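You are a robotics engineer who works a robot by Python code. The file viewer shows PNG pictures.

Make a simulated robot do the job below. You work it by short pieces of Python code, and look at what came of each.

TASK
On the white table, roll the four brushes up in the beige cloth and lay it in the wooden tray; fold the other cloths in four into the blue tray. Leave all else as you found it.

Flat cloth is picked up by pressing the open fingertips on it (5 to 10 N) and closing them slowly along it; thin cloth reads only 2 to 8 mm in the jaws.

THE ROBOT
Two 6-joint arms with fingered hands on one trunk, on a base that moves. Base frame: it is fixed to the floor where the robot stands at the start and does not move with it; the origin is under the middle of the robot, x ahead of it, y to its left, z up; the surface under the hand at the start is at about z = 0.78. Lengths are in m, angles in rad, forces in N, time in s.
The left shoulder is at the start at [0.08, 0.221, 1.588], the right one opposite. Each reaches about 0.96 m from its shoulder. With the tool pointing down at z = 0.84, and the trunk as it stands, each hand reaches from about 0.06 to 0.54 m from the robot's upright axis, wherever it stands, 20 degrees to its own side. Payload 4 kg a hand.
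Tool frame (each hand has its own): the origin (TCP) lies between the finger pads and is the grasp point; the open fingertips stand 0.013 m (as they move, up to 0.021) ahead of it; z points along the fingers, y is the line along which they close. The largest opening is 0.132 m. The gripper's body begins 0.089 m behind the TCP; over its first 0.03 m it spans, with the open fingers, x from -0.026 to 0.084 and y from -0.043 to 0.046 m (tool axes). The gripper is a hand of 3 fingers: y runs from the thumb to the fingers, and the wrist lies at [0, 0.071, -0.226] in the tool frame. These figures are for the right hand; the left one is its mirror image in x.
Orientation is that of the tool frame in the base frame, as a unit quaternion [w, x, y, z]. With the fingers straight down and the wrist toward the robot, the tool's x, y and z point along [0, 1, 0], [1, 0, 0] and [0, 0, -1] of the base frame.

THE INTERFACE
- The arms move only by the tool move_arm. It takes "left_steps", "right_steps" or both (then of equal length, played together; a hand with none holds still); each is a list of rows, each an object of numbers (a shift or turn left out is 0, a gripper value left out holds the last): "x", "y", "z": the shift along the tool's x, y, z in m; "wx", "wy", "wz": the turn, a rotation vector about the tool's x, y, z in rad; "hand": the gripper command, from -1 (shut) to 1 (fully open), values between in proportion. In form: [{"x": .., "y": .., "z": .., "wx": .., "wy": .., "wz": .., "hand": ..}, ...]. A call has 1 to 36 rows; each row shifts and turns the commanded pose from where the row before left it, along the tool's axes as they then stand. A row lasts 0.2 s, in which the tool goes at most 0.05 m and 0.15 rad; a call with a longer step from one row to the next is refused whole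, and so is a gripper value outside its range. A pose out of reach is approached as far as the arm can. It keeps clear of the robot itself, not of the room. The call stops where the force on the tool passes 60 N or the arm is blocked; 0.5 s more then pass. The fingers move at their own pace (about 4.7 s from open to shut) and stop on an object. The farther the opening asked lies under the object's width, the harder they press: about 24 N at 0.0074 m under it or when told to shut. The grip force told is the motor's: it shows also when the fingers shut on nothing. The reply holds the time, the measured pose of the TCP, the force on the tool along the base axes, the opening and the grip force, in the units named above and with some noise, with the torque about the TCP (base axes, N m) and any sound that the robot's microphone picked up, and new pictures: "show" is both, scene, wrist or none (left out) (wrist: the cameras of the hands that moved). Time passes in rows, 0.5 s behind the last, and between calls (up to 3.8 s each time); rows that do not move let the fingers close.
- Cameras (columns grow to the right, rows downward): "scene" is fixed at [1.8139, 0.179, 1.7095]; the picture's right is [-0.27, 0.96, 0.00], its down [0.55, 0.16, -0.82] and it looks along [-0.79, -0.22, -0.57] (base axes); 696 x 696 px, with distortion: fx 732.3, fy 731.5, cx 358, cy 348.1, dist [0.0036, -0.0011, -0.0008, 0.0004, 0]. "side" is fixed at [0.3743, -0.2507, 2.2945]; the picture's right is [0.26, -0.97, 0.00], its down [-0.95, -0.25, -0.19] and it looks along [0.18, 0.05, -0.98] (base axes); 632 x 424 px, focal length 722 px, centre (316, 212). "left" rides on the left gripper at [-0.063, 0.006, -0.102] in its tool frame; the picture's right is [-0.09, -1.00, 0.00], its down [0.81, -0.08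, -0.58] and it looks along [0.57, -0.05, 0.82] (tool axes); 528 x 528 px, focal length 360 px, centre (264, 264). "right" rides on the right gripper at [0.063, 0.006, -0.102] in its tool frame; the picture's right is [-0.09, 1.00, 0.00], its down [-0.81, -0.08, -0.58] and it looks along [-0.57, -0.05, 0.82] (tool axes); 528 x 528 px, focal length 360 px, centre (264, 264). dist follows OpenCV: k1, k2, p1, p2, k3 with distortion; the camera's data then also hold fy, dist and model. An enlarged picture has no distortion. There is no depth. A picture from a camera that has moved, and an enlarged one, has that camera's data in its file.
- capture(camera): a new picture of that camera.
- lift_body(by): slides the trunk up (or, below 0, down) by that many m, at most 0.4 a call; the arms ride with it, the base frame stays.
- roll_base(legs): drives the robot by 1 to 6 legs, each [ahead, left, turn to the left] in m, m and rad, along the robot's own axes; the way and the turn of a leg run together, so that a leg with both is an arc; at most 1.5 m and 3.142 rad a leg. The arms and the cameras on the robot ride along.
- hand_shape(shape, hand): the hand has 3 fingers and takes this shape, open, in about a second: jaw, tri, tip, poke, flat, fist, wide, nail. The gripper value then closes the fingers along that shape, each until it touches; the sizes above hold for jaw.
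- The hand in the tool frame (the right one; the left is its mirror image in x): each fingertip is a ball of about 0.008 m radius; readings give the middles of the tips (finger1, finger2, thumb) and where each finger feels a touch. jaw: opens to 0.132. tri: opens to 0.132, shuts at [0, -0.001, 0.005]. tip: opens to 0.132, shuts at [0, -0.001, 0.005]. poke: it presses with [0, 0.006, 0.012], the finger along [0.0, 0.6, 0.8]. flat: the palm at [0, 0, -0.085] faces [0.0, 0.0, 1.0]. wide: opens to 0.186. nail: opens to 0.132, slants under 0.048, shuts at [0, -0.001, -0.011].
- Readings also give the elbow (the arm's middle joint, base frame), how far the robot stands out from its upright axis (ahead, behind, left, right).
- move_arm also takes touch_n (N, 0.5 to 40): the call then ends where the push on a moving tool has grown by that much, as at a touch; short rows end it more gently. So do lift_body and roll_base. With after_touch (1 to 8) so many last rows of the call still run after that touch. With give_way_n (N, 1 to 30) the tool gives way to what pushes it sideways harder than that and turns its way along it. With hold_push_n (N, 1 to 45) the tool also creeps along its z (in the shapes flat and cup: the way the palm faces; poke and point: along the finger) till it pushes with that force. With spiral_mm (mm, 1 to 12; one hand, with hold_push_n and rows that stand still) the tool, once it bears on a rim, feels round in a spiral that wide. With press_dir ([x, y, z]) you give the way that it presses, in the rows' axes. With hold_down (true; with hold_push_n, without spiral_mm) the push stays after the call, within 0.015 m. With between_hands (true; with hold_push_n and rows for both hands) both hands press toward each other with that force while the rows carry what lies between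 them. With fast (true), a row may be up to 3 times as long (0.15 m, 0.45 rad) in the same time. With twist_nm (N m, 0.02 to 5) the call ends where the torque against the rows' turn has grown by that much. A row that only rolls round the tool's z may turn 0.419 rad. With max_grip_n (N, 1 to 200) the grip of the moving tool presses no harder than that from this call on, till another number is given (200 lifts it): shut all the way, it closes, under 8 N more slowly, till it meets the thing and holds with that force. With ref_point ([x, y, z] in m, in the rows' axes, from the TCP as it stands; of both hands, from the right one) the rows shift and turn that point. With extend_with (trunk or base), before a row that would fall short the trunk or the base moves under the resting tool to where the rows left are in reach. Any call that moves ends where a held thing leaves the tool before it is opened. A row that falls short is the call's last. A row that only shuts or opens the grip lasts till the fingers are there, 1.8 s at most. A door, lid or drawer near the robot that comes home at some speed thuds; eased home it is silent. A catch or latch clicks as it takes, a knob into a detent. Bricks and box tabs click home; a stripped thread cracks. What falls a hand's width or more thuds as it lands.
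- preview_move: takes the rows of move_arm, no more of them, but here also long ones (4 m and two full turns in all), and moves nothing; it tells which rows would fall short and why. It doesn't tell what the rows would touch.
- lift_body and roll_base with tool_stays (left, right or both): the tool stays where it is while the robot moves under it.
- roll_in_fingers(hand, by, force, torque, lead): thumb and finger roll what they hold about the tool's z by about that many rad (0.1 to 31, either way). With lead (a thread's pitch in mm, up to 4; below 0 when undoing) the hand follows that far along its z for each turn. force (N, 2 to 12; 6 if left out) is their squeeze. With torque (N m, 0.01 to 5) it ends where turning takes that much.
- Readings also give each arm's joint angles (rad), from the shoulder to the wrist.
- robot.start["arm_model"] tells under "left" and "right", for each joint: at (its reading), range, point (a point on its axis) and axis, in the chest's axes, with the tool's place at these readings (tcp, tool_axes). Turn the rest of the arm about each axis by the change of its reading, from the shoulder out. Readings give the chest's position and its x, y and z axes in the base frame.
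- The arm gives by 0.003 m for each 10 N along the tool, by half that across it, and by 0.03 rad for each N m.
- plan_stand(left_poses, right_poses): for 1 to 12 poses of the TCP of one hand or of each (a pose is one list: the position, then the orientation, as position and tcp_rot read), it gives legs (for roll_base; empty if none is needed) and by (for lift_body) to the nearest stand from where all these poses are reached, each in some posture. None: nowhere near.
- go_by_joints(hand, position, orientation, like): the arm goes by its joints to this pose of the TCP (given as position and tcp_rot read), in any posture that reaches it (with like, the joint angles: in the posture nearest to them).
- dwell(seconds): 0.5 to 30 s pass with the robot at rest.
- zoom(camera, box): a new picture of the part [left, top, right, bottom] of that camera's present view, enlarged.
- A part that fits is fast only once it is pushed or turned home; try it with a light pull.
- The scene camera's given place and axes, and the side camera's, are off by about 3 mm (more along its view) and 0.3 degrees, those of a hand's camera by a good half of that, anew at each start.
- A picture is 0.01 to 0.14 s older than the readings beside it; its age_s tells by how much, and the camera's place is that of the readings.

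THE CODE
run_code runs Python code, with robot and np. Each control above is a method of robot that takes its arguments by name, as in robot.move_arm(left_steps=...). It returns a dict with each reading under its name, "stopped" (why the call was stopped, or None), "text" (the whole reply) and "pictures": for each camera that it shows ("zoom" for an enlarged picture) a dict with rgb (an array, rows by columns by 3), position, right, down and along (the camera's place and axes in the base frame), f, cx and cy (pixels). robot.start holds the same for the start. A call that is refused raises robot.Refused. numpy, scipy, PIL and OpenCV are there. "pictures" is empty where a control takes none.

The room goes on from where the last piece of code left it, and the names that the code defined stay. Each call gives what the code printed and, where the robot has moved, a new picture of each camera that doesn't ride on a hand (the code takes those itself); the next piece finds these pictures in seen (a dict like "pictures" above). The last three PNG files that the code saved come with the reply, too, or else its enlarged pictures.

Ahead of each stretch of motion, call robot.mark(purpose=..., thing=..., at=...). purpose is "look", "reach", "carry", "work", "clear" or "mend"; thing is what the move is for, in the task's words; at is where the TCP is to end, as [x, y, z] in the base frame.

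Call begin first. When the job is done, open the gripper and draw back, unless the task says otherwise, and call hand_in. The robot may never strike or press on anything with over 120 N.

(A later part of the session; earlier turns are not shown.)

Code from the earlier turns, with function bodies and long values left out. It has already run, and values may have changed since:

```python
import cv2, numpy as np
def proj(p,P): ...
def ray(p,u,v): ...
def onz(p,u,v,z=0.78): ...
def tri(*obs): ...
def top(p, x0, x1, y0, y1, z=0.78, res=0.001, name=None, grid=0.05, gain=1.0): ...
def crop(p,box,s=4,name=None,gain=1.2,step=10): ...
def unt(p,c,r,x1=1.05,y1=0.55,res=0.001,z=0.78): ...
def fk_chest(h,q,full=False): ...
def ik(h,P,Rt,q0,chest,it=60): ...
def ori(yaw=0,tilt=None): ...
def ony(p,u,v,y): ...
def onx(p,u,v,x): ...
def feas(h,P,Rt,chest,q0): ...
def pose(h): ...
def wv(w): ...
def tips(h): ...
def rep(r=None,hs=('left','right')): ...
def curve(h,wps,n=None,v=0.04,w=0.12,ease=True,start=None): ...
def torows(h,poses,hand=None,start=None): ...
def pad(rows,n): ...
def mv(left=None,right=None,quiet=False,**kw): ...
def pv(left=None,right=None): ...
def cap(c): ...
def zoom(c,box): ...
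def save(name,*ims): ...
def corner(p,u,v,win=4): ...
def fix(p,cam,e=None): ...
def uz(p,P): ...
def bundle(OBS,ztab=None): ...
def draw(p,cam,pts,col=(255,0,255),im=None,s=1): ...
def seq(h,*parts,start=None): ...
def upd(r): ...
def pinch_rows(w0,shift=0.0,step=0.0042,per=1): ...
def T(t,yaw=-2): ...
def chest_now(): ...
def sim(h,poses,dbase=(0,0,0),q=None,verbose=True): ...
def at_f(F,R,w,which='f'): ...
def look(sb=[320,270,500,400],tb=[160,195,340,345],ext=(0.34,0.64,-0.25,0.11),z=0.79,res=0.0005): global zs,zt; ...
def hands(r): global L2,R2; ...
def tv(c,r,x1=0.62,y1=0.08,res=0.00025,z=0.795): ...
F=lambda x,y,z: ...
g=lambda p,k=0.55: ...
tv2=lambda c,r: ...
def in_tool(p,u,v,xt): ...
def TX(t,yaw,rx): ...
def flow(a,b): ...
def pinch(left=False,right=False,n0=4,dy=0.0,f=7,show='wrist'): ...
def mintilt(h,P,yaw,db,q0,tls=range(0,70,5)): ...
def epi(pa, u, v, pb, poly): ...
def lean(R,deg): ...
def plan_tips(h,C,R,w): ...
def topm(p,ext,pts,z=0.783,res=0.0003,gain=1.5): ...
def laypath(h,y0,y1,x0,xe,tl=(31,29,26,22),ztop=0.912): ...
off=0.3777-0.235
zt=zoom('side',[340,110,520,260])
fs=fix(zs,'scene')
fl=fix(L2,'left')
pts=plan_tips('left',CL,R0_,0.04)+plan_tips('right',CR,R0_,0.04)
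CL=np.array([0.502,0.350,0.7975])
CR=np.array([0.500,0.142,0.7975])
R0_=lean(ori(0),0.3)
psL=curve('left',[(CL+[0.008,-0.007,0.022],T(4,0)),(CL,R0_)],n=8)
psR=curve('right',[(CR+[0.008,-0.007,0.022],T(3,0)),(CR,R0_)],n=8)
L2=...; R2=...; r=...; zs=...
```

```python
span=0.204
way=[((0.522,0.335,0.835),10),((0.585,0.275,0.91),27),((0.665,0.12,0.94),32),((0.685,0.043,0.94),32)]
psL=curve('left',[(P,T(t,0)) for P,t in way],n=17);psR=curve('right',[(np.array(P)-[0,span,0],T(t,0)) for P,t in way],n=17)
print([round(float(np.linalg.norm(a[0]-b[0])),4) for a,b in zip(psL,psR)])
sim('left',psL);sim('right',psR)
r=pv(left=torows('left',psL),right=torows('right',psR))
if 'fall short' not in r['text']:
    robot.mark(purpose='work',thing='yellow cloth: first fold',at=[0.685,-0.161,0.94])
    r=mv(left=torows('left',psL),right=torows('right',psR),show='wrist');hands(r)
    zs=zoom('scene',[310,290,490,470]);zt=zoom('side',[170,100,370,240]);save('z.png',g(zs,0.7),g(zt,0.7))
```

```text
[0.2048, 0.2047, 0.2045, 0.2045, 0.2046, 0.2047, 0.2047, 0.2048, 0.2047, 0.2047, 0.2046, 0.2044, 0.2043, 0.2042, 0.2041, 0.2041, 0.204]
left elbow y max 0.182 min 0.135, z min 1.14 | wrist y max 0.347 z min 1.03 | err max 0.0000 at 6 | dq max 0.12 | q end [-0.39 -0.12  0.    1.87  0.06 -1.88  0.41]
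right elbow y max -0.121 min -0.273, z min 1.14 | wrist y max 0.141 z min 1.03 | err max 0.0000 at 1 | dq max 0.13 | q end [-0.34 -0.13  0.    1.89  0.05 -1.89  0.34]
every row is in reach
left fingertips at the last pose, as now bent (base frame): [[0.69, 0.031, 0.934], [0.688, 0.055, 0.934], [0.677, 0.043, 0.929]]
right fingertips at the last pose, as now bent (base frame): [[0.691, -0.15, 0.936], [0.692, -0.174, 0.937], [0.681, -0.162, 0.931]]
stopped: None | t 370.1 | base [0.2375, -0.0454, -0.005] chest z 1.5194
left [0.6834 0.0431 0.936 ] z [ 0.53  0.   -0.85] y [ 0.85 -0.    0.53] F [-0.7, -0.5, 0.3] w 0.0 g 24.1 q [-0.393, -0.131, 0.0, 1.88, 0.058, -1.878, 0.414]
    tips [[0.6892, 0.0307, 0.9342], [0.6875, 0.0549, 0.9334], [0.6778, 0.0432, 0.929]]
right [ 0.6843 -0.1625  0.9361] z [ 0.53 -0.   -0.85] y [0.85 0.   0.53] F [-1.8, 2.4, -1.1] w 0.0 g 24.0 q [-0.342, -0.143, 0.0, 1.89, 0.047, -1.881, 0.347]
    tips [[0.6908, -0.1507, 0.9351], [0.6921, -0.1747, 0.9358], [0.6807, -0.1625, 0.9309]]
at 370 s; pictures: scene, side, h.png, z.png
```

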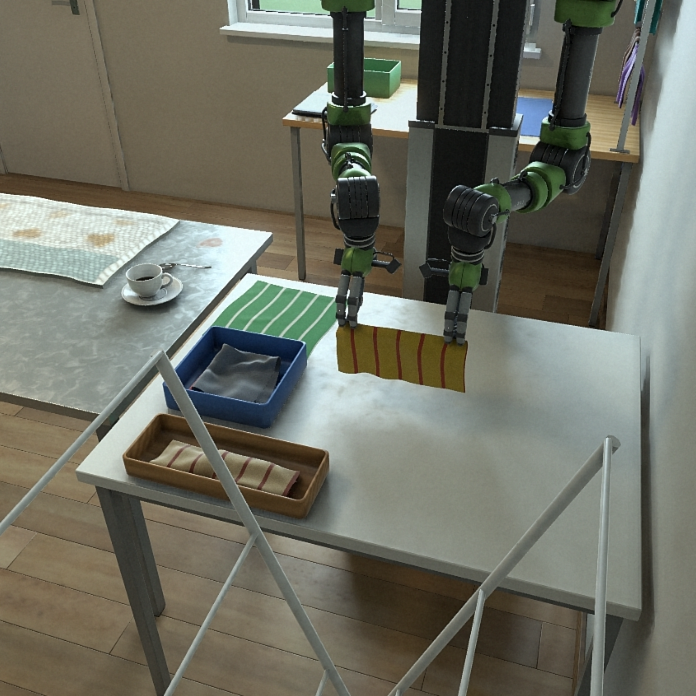

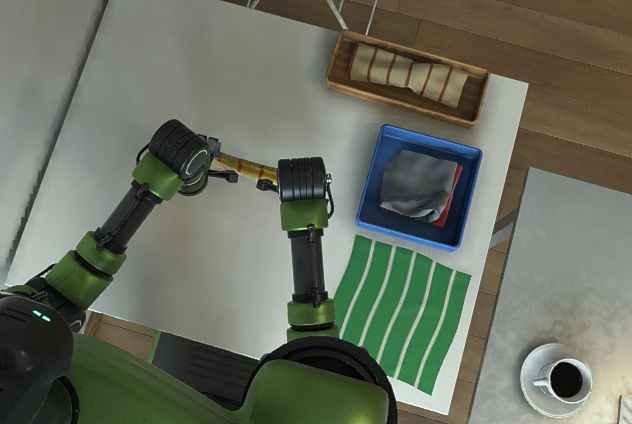

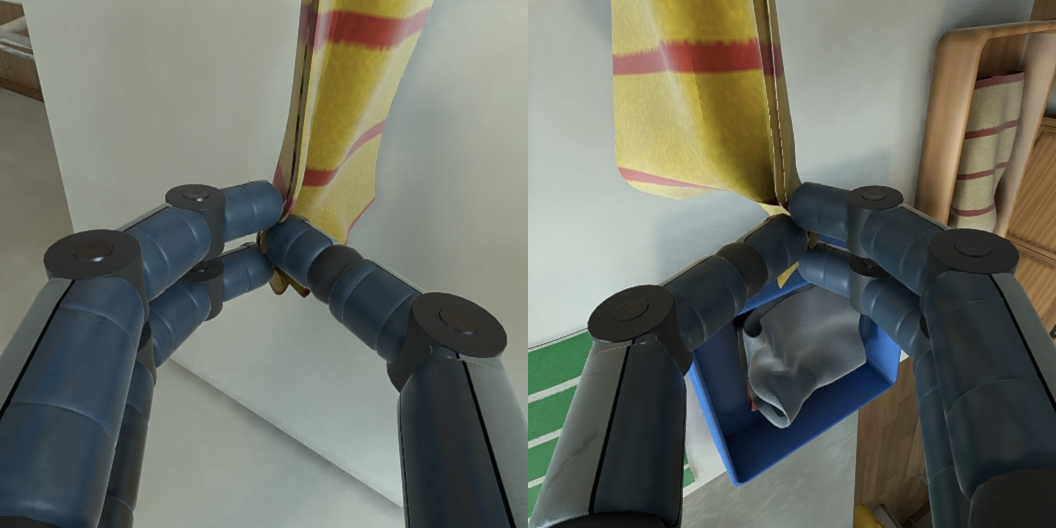

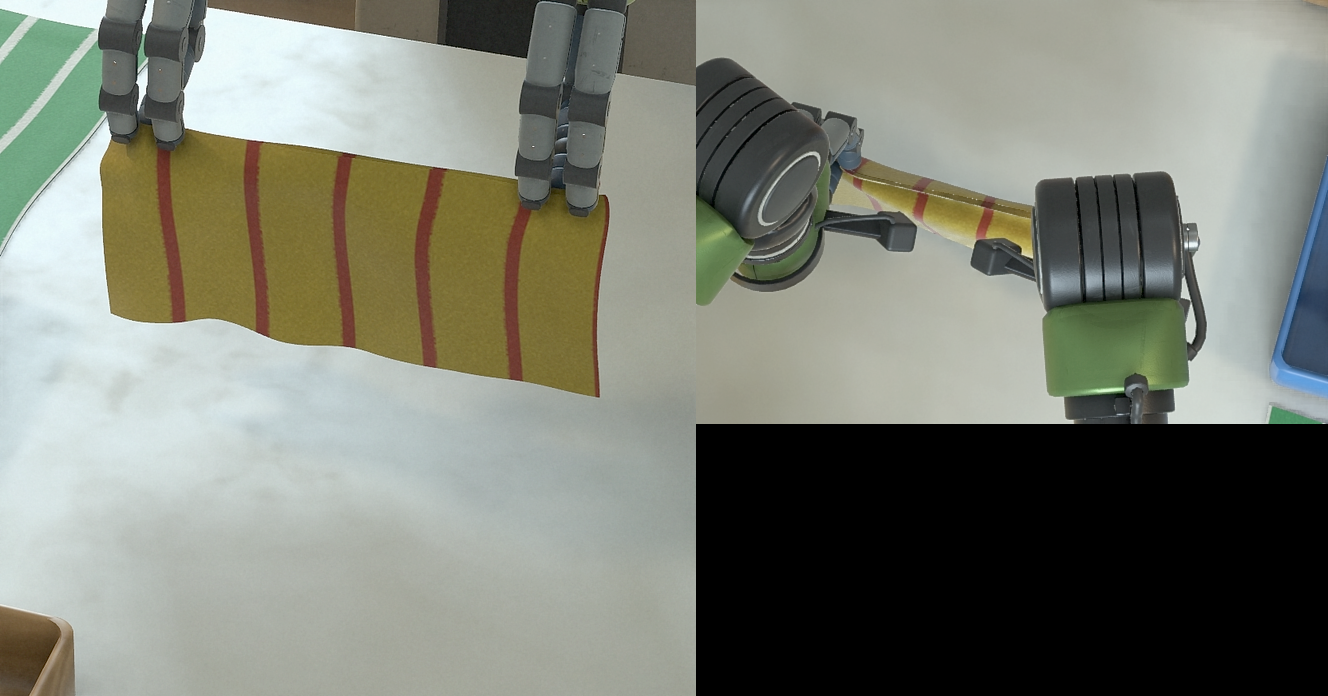

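```python
fs=fix(zs,'scene');print(onx(fs,110,313,0.685),onx(fs,599,397,0.685))
psL=laypath('left',0.043,0.043,0.685,0.515,ztop=0.903);psR=laypath('right',-0.162,-0.162,0.685,0.515,ztop=0.903)
sim('left',psL);sim('right',psR)
r=pv(left=torows('left',psL),right=torows('right',psR))
if 'fall short' not in r['text']:
    robot.mark(purpose='work',thing='yellow cloth: first fold',at=[0.515,-0.162,0.806])
    r=mv(left=torows('left',psL),right=torows('right',psR),show='wrist');hands(r)
    zs=zoom('scene',[325,275,505,455]);zt=zoom('side',[160,160,360,300]);save('z.png',g(zs,0.7),g(zt,0.7))
```

```text
[ 0.685  -0.1861  0.8098] [0.685  0.073  0.8113]
left elbow y max 0.232 min 0.176, z min 1.14 | wrist y max 0.043 z min 1.04 | err max 0.0002 at 1 | dq max 0.04 | q end [-0.61 -0.38  0.    1.72  0.18 -1.6   0.6 ]
right elbow y max -0.274 min -0.326, z min 1.14 | wrist y max -0.162 z min 1.04 | err max 0.0002 at 1 | dq max 0.04 | q end [-0.54 -0.4   0.    1.73  0.16 -1.61  0.52]
every row is in reach
left fingertips at the last pose, as now bent (base frame): [[0.521, 0.032, 0.802], [0.52, 0.056, 0.802], [0.509, 0.044, 0.799]]
right fingertips at the last pose, as now bent (base frame): [[0.521, -0.15, 0.804], [0.522, -0.174, 0.805], [0.511, -0.162, 0.801]]
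stopped: None | t 373.9 | base [0.2375, -0.0454, -0.005] chest z 1.5195
left [0.5151 0.0435 0.8053] z [ 0.38  0.   -0.92] y [ 0.92 -0.    0.38] F [0.4, -1.3, 0.4] w 0.0 g 24.5 q [-0.625, -0.382, 0.0, 1.717, 0.178, -1.59, 0.611]
    tips [[0.5205, 0.0311, 0.8025], [0.5187, 0.0553, 0.8021], [0.5085, 0.0436, 0.7993]]
right [ 0.5148 -0.1622  0.8067] z [ 0.38 -0.01 -0.93] y [ 0.93 -0.    0.38] F [-0.8, 2.9, -0.3] w 0.0 g 23.7 q [-0.548, -0.405, 0.0, 1.738, 0.155, -1.604, 0.531]
    tips [[0.5211, -0.1504, 0.8046], [0.5224, -0.1744, 0.8052], [0.5104, -0.1622, 0.8022]]
at 374 s; pictures: scene, side, h.png, z.png
```

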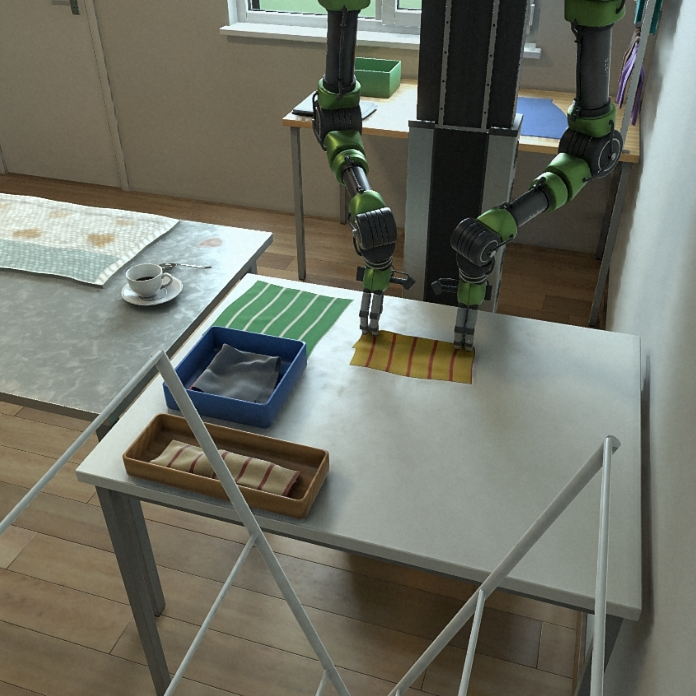

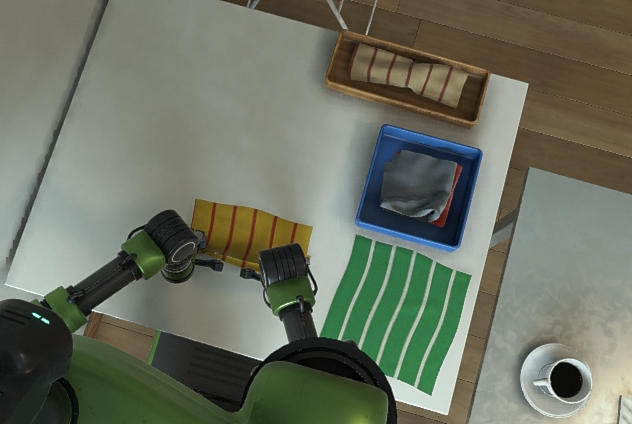

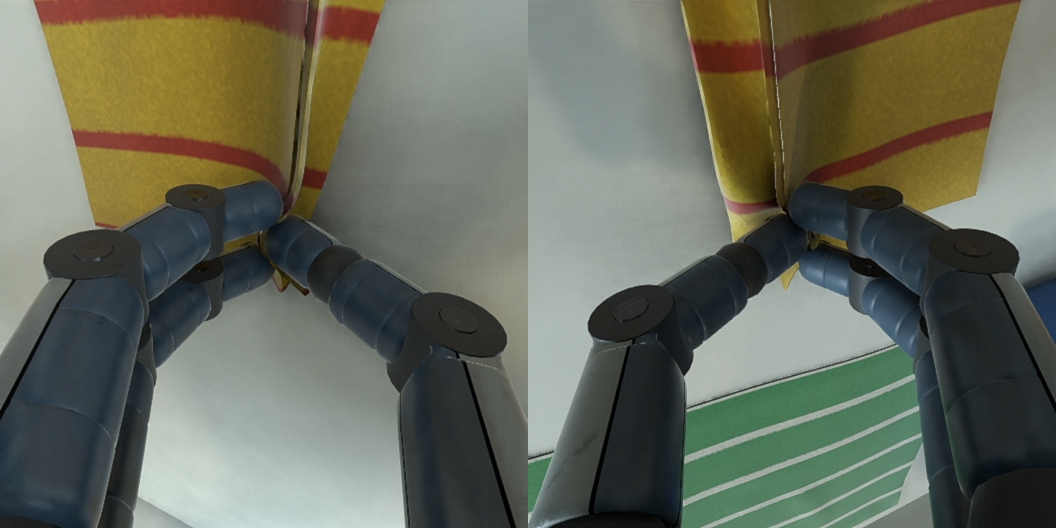

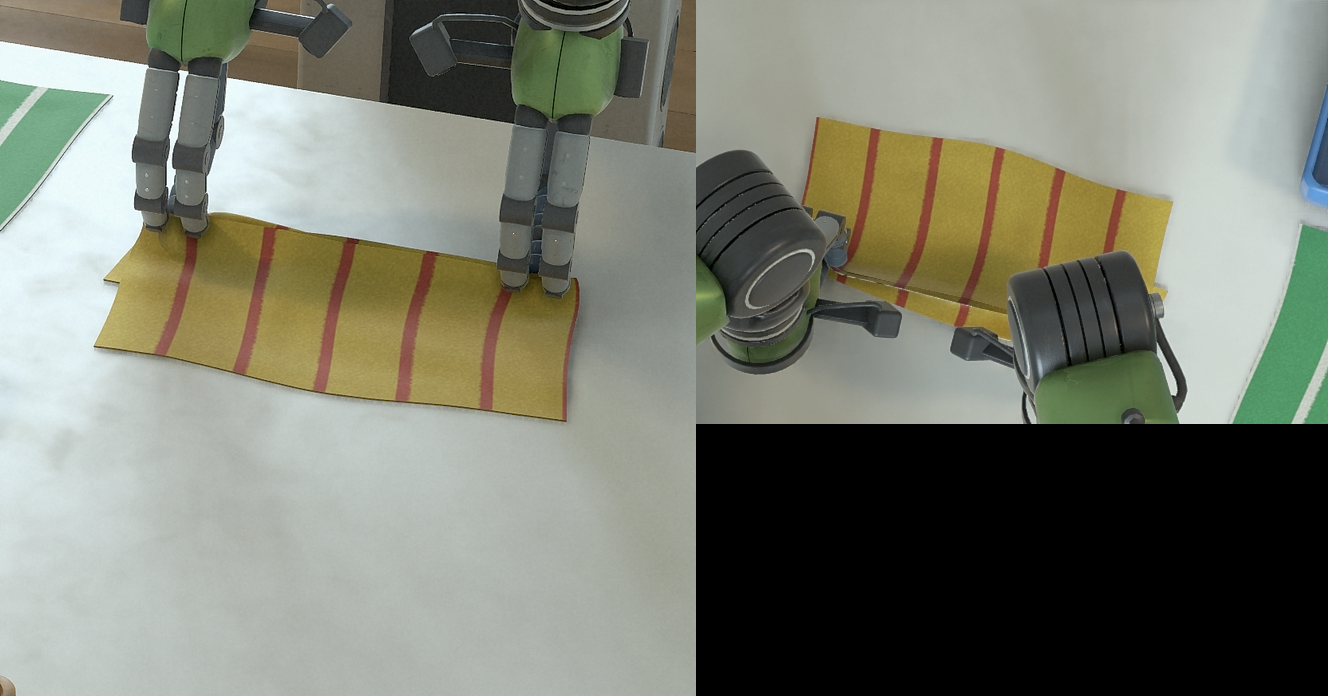

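```python
fs=fix(zs,'scene');ft=fix(zt,'side');fl=fix(L2,'left');fr=fix(R2,'right')
print('lower right corner',tri((fs,104,280),(ft,471,289)),'top right',onz(fs,94,347,0.783),'top left',onz(fs,566,421,0.783))
poly=[(140,281),(200,306),(260,328),(310,341)]
for uv in [(156,10),(165,60),(180,130),(197,205)]: print('bulge R',epi(fr,*uv,ft,poly))
for uv in [(380,10),(350,100),(325,180)]: print('bulge L',epi(fl,*uv,ft,poly))
z2=zoom('scene',[340,320,400,380]);z3=zoom('scene',[430,330,490,390]);save('z.png',g(z2,0.7),g(z3,0.7))
```

```text
lower right corner (array([ 0.5609, -0.1939,  0.7825]), [0.0004861043298152647, 0.00048610432981521085]) top right [ 0.6242 -0.1814  0.783 ] top left [0.6172 0.0777 0.783 ]
bulge R (np.float64(0.9054703354934891), array([ 0.4945, -0.0975,  0.8051]))
bulge R (np.float64(6.128677106905169), array([ 0.4873, -0.1034,  0.8522]))
bulge R (np.float64(8.472762489036278), array([ 0.4837, -0.1057,  0.8775]))
bulge R (np.float64(9.652304809315668), array([ 0.4825, -0.1075,  0.886 ]))
bulge L (np.float64(0.06639368336622302), array([ 0.4998, -0.0206,  0.7849]))
bulge L (np.float64(0.3863193007248169), array([0.5025, 0.0011, 0.7858]))
bulge L (np.float64(0.06159033322541809), array([0.507 , 0.0301, 0.7756]))
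at 374 s; pictures: z.png
```

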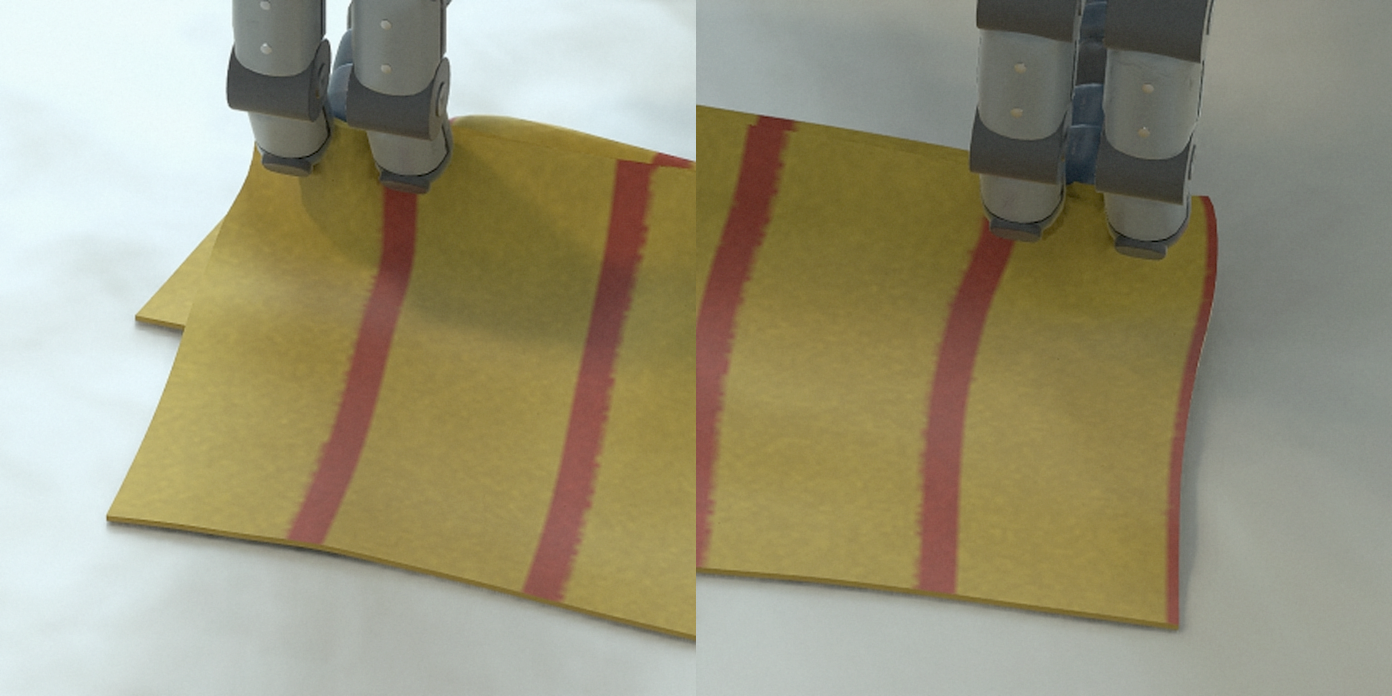

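```python
way1=[((0.520,0.043,0.86),25),((0.512,0.043,0.928),33)]
way2=[((0.53,0.043,0.903),28),((0.60,0.043,0.882),21),((0.662,0.043,0.836),11),((0.697,0.043,0.806),4)]
def both(way,n,sL=None,sR=None,span=0.205):
    return curve('left',[(P,T(t,0)) for P,t in way],n=n,start=sL),curve('right',[(np.array(P)-[0,span,0],T(t,0)) for P,t in way],n=n,start=sR)
a,b=both(way1,7);c,d=both(way2,17,a[-1],b[-1])
sim('left',a+c);sim('right',b+d)
r=pv(left=torows('left',a+c),right=torows('right',b+d))
if 'fall short' not in r['text']:
    robot.mark(purpose='mend',thing='yellow cloth: first fold',at=[0.697,-0.162,0.806])
    r=mv(left=torows('left',a+c),right=torows('right',b+d),show='wrist');hands(r)
    zs=zoom('scene',[315,290,495,470]);zt=zoom('side',[170,120,370,260]);save('z.png',g(zs,0.7),g(zt,0.7))
```

```text
left elbow y max 0.282 min 0.133, z min 1.14 | wrist y max 0.043 z min 1.04 | err max 0.0000 at 21 | dq max 0.10 | q end [-0.28  0.28  0.    1.    0.18 -1.89  0.29]
right elbow y max -0.237 min -0.374, z min 1.14 | wrist y max -0.161 z min 1.04 | err max 0.0002 at 0 | dq max 0.10 | q end [-0.25  0.27  0.    1.02  0.15 -1.9   0.24]
every row is in reach
left fingertips at the last pose, as now bent (base frame): [[0.702, 0.031, 0.801], [0.701, 0.055, 0.802], [0.69, 0.043, 0.802]]
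right fingertips at the last pose, as now bent (base frame): [[0.703, -0.149, 0.801], [0.704, -0.173, 0.801], [0.692, -0.161, 0.802]]
stopped: None | t 379.3 | base [0.2375, -0.0454, -0.005] chest z 1.5195
left [0.6978 0.0433 0.8057] z [ 0.07 -0.   -1.  ] y [ 1.   -0.    0.07] F [0.1, -0.7, 0.1] w 0.0 g 23.9 q [-0.281, 0.258, 0.0, 1.035, 0.178, -1.895, 0.29]
    tips [[0.7021, 0.0309, 0.8014], [0.7002, 0.0551, 0.8014], [0.6896, 0.0434, 0.8021]]
right [ 0.6974 -0.1609  0.8055] z [ 0.07  0.   -1.  ] y [1.   0.   0.07] F [-0.8, 0.5, 0.7] w 0.0 g 23.9 q [-0.25, 0.251, 0.0, 1.045, 0.15, -1.906, 0.243]
    tips [[0.7043, -0.1487, 0.8011], [0.7052, -0.1726, 0.802], [0.6918, -0.1609, 0.8026]]
at 379 s; pictures: scene, side, h.png, z.png
```

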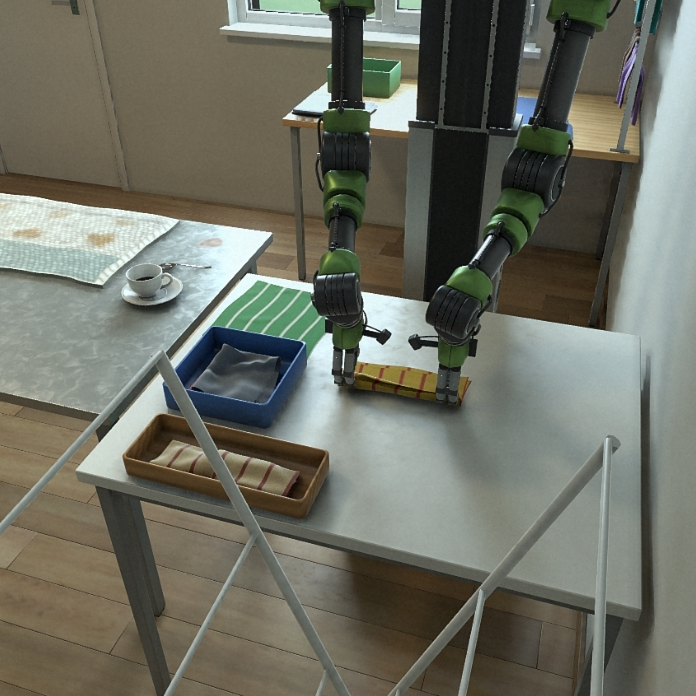

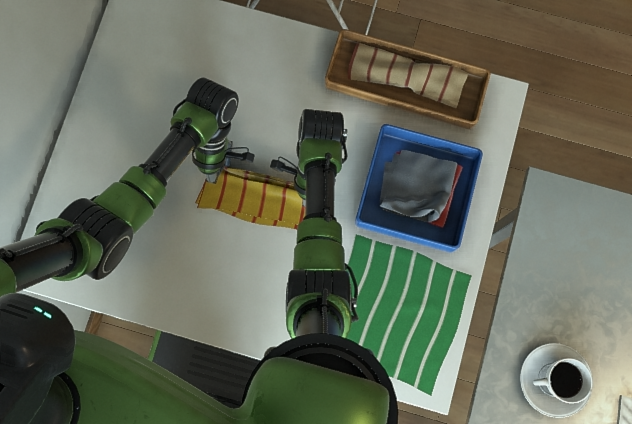

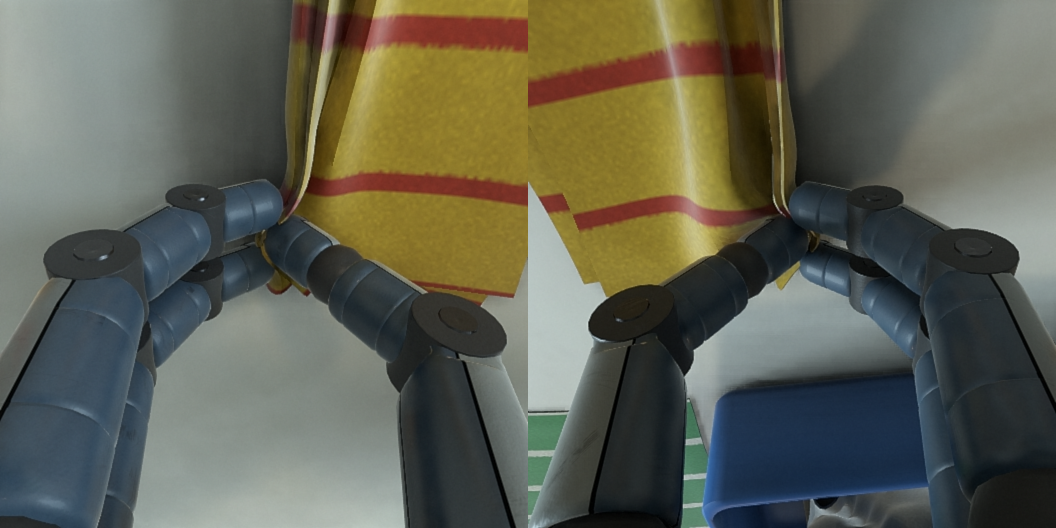

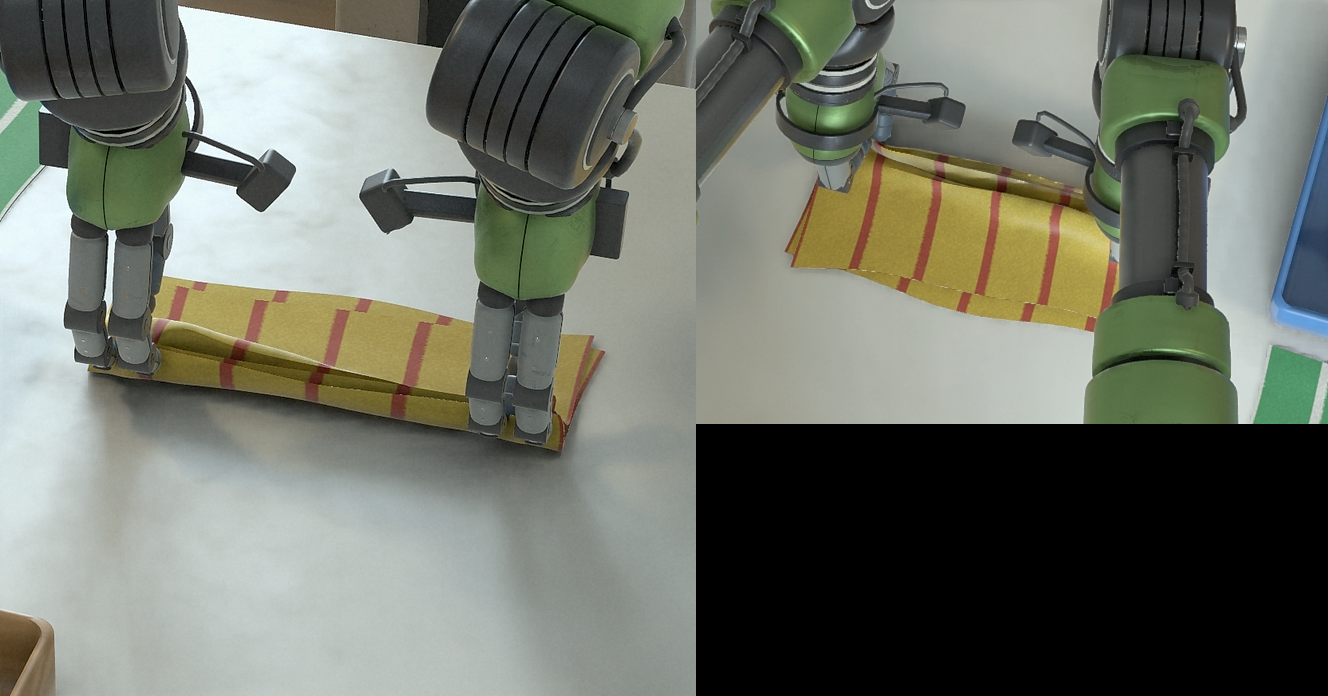

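```python
rL=seq('left',([((0.701,0.0433,0.812),T(5,0))],3,wv(0.04),dict(ease=False)),([((0.705,0.05,0.845),T(12,0)),((0.60,0.16,0.86),T(18,0))],17,None))
rR=seq('right',([((0.701,-0.161,0.812),T(5,0))],3,wv(0.044),dict(ease=False)),([((0.703,-0.158,0.845),ori(-8,[0,-10,0])),((0.645,-0.055,0.86),ori(-90))],17,None))
r=pv(left=rL,right=rR)
if 'fall short' not in r['text']:
    robot.mark(purpose='reach',thing='yellow cloth, middle',at=[0.645,-0.055,0.86])
    r=mv(left=rL,right=rR,show='wrist');hands(r)
    zs=zoom('scene',[325,300,495,470]);zt=zoom('side',[170,130,370,270]);save('z.png',g(zs,0.7),g(zt,0.7))
    fs=fix(zs,'scene');fr=fix(R2,'right')
    save('a.png',top(fs,0.54,0.76,-0.24,0.12,z=0.784,res=0.0005,gain=1.3,grid=0.02),top(fr,0.54,0.76,-0.24,0.12,z=0.785,res=0.0005,gain=1.3,grid=0.02))
```

```text
every row is in reach
left fingertips at the last pose, as now bent (base frame): [[0.605, 0.148, 0.856], [0.604, 0.172, 0.857], [0.593, 0.16, 0.855]]
right fingertips at the last pose, as now bent (base frame): [[0.657, -0.061, 0.856], [0.633, -0.062, 0.856], [0.645, -0.049, 0.857]]
stopped: None | t 384.1 | base [0.2375, -0.0454, -0.005] chest z 1.5194
left [0.6    0.1599 0.8599] z [ 0.3   0.   -0.95] y [ 0.95 -0.    0.3 ] F [0.3, 0.2, 0.1] w 0.0411 g 0.1 q [-0.04, -0.26, 0.0, 1.796, 0.014, -1.923, 0.047]
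    tips [[0.6284, 0.1472, 0.8634], [0.6289, 0.1713, 0.8642], [0.5723, 0.1604, 0.8469]]
right [ 0.6457 -0.0542  0.8598] z [-0.  0. -1.] y [-0. -1. -0.] F [-0.9, -0.1, 0.2] w 0.0433 g 0.0 q [-0.415, -0.045, 0.0, 1.559, 0.67, -1.267, 1.855]
    tips [[0.6579, -0.0842, 0.8543], [0.6339, -0.0841, 0.8538], [0.6462, -0.023, 0.8563]]
at 384 s; pictures: scene, side, h.png, z.png, a.png
```

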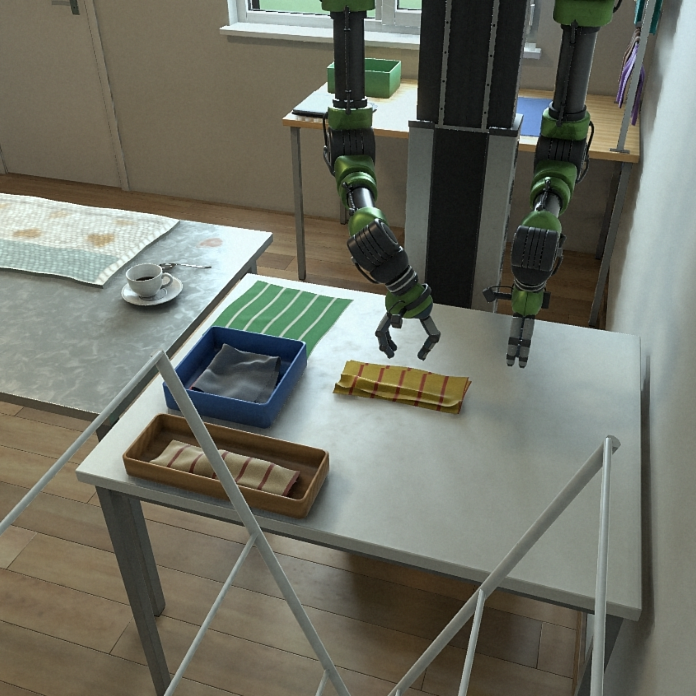

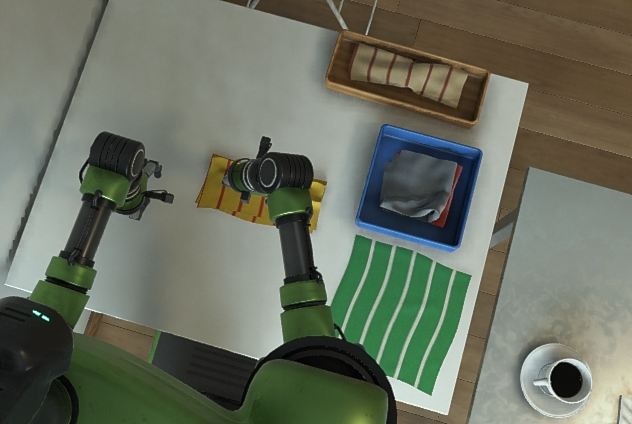

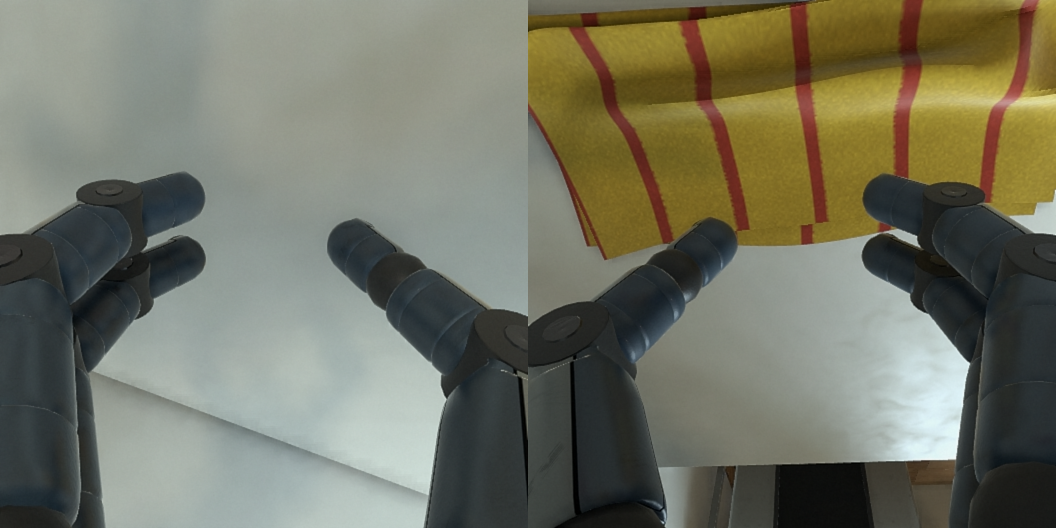

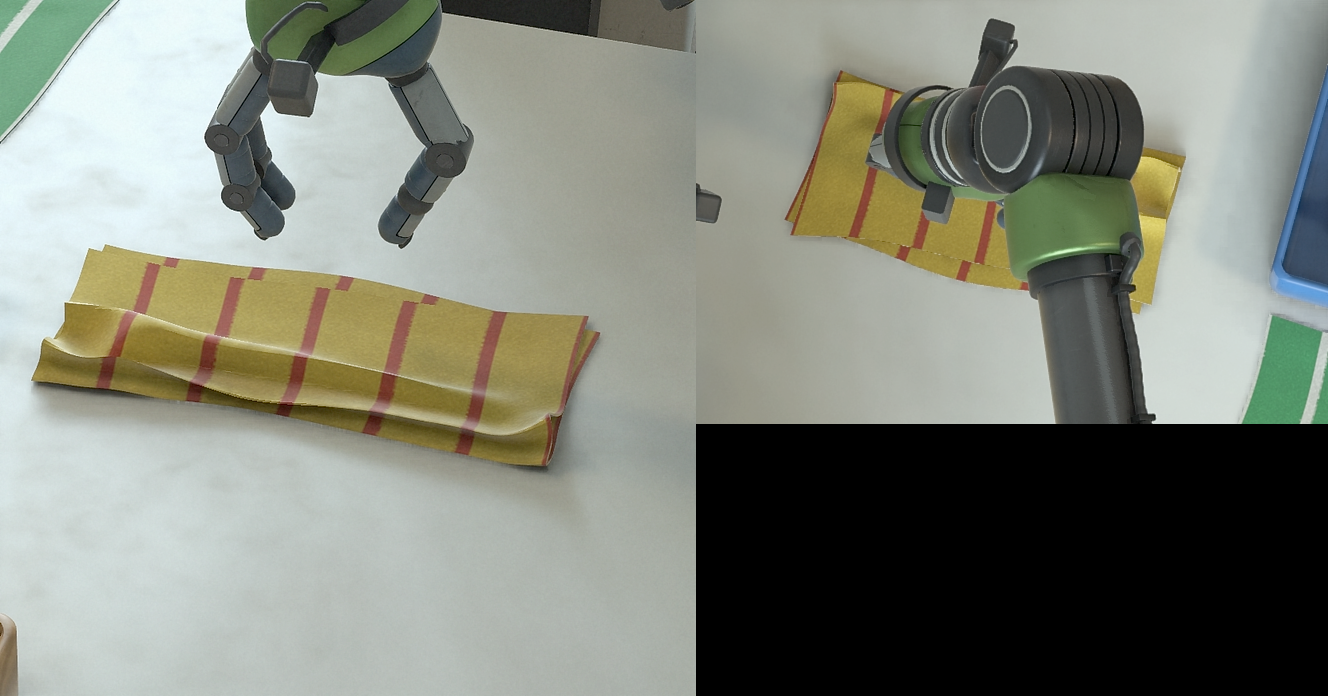

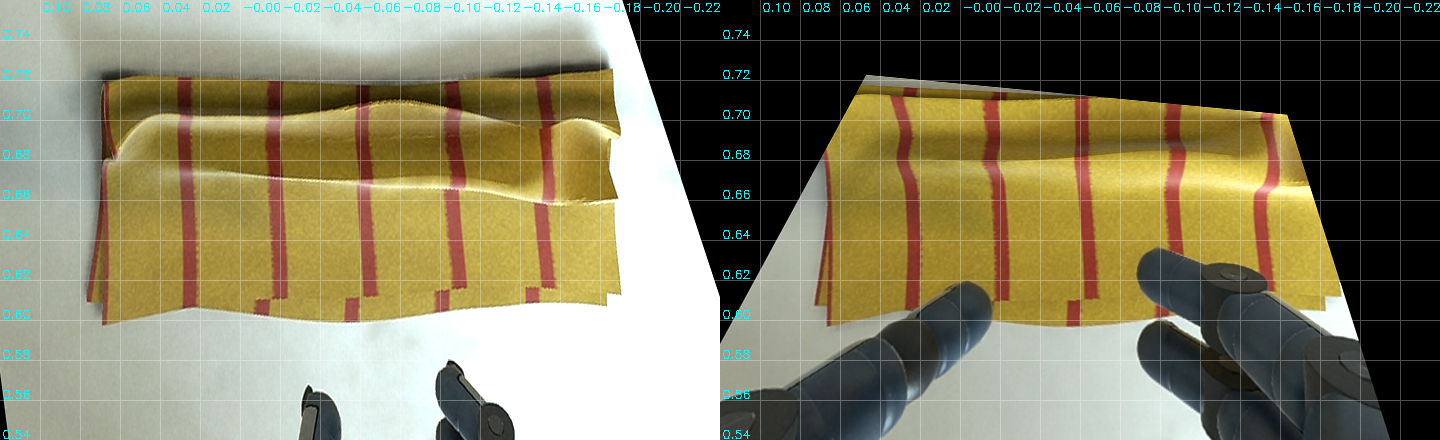

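```python
R=ori(-90);C=np.array([0.656,-0.058,0.7995])
robot.mark(purpose='reach',thing='yellow cloth, middle',at=C.tolist())
r=mv(right=seq('right',([(C,R)],6,wv(0.062))))
rows=[dict(x=0.0)]*5+[dict(x=0.0,hand=-1.0)]*10+[dict(x=0.0)]*2
r=mv(right=rows,hold_push_n=9,max_grip_n=200,show='wrist')
R2=r['pictures']['right']
z1=zoom('scene',[325,310,485,470]);save('z.png',g(R2,0.7),g(z1,0.7))
```

```text
stopped: None | t 385.7 | base [0.2375, -0.0454, -0.005] chest z 1.5194
right [ 0.656  -0.0589  0.7995] z [-0.   -0.01 -1.  ] y [ 0.   -1.    0.01] F [-0.9, -0.3, 0.2] w 0.0611 g 0.0 q [-0.398, 0.021, 0.0, 1.306, 0.71, -1.136, 1.716]
    tips [[0.6678, -0.0985, 0.7942], [0.6438, -0.0978, 0.7955], [0.6558, -0.0192, 0.796]]
stopped: None | t 392.4 | base [0.2375, -0.0454, -0.005] chest z 1.5195
right [ 0.6574 -0.058   0.7952] z [ 0. -0. -1.] y [-0. -1.  0.] F [-0.7, -0.6, 8.4] w 0.003 g 24.2 q [-0.398, 0.028, 0.0, 1.283, 0.717, -1.119, 1.703]
    tips [[0.669, -0.0645, 0.7915], [0.645, -0.0644, 0.7905], [0.6578, -0.0466, 0.7921]]
at 392 s; pictures: scene, side, z.png
```

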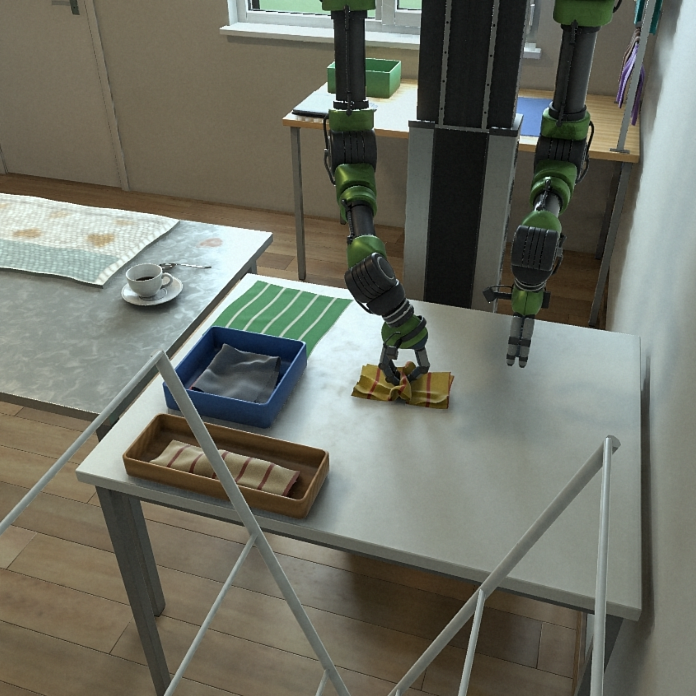

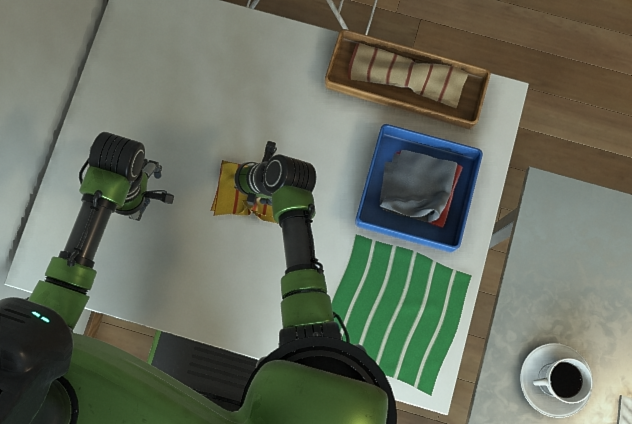

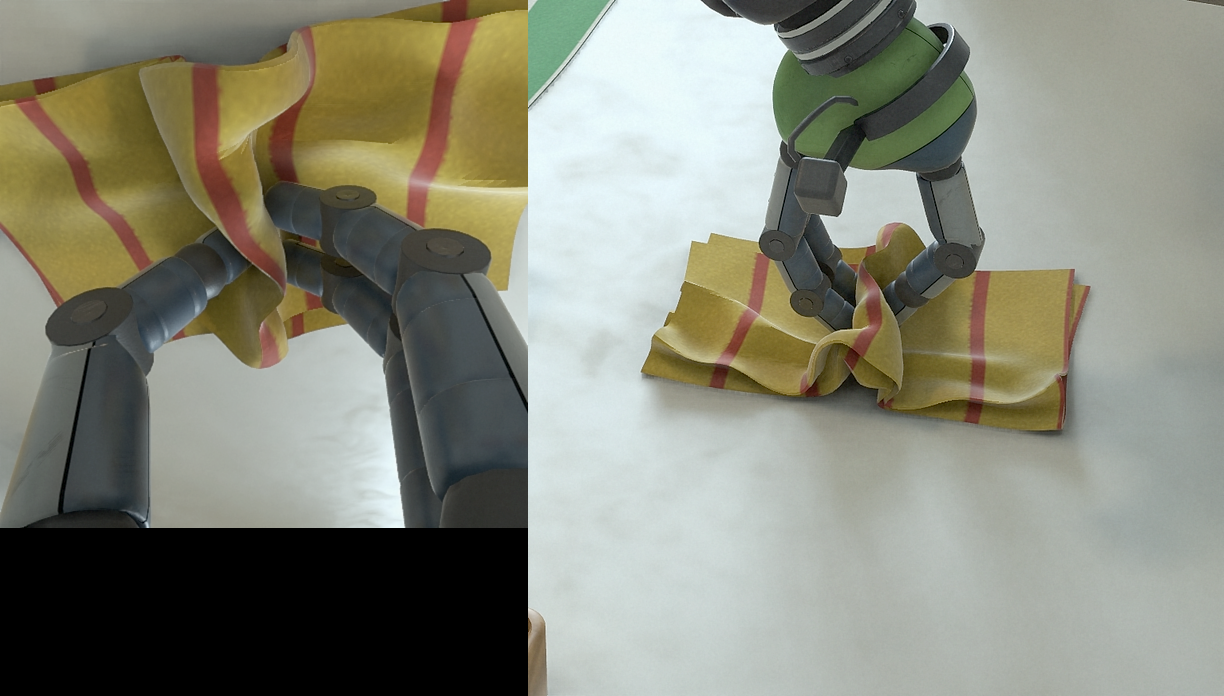

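```python
robot.mark(purpose='work',thing='yellow cloth: second fold',at=[0.70,-0.08,0.93])
r=mv(right=seq('right',([((0.66,-0.058,0.85),R),((0.70,-0.08,0.93),ori(-90))],9,None)),show='wrist')
R2=r['pictures']['right']
z1=zoom('scene',[325,305,465,445]);save('z.png',g(R2,0.7),g(z1,0.7))
```

```text
stopped: None | t 394.7 | base [0.2375, -0.0454, -0.005] chest z 1.5194
right [ 0.6983 -0.0812  0.9263] z [-0. -0. -1.] y [-0. -1.  0.] F [-0.7, -0.3, -0.5] w 0.0026 g 23.7 q [-0.305, 0.049, 0.0, 1.651, 0.661, -1.48, 1.885]
    tips [[0.7099, -0.0876, 0.9226], [0.6859, -0.0876, 0.9217], [0.6986, -0.0698, 0.9232]]
at 396 s; pictures: scene, side, z.png
```

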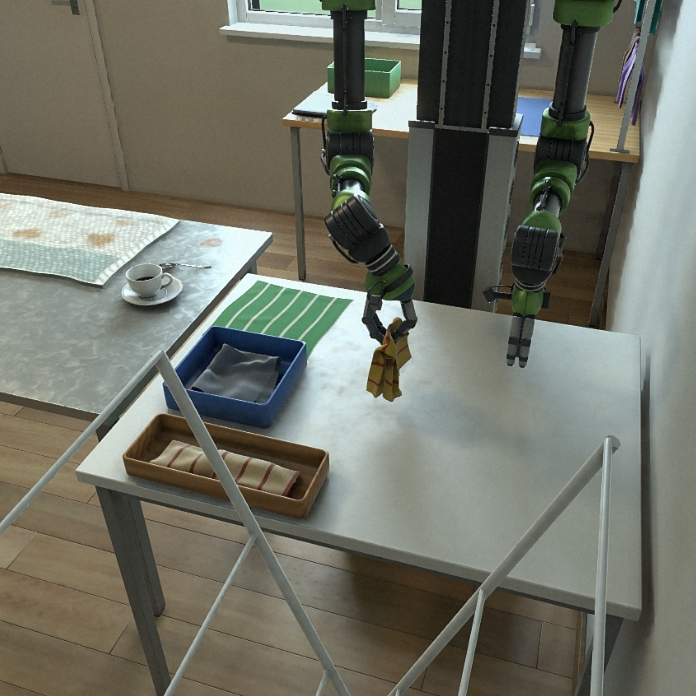

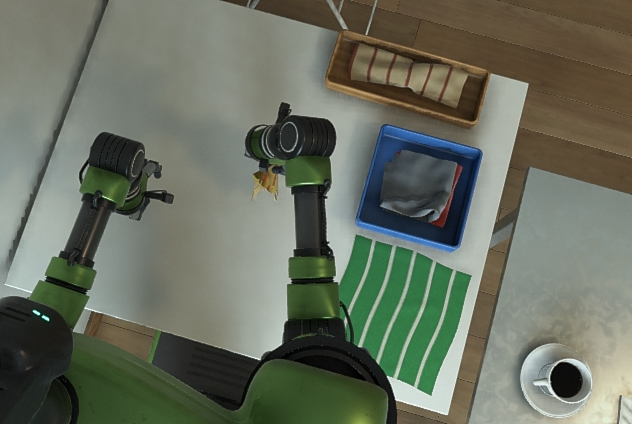

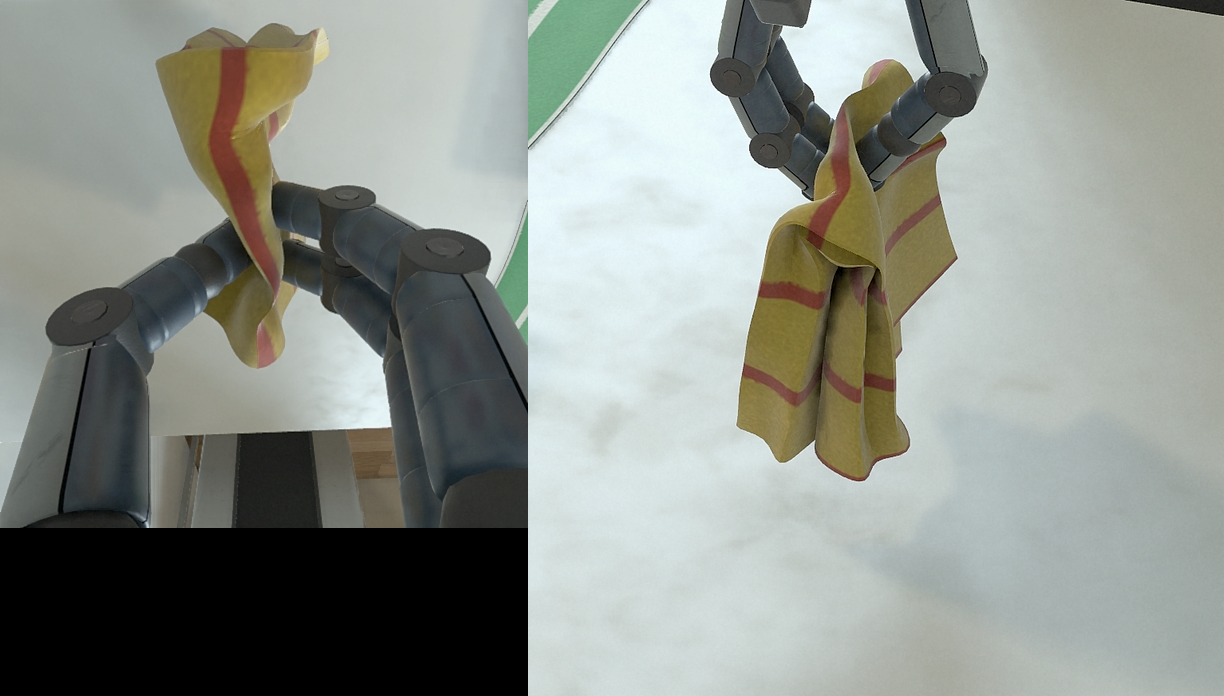

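```python
psR=curve('right',[((0.744,-0.21,0.912),ori(-90)),((0.748,-0.305,0.892),ori(-90)),((0.748,-0.362,0.867),ori(-90)),((0.748,-0.402,0.836),ori(-90))],n=19)
sim('right',psR)
r=pv(right=torows('right',psR))
if 'fall short' not in r['text']:
    robot.mark(purpose='carry',thing='yellow cloth into the blue tray',at=[0.748,-0.402,0.836])
    r=mv(right=torows('right',psR),show='wrist')
    R2=r['pictures']['right'];save('h.png',g(R2,0.7))
    z1=zoom('scene',[155,285,315,445]);zt=zoom('side',[340,110,520,260]);save('z.png',g(z1,0.65),g(zt,0.7))
```

```text
right elbow y max -0.253 min -0.335, z min 1.15 | wrist y max -0.160 z min 1.06 | err max 0.0002 at 0 | dq max 0.06 | q end [ 0.43  0.33  0.    1.01  0.62 -1.66  1.09]
every row is in reach
right fingertips at the last pose, as now bent (base frame): [[0.762, -0.407, 0.831], [0.738, -0.408, 0.83], [0.75, -0.39, 0.832]]
stopped: None | t 400.8 | base [0.2375, -0.0454, -0.005] chest z 1.5194
right [ 0.7498 -0.4018  0.8346] z [-0.  0. -1.] y [ 0.01 -1.   -0.  ] F [-0.7, 0.2, -0.1] w 0.0026 g 23.8 q [0.431, 0.323, 0.0, 1.018, 0.623, -1.667, 1.082]
    tips [[0.7614, -0.4081, 0.8309], [0.7374, -0.4083, 0.8299], [0.75, -0.3904, 0.8315]]
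at 401 s; pictures: scene, side, h.png, z.png
```

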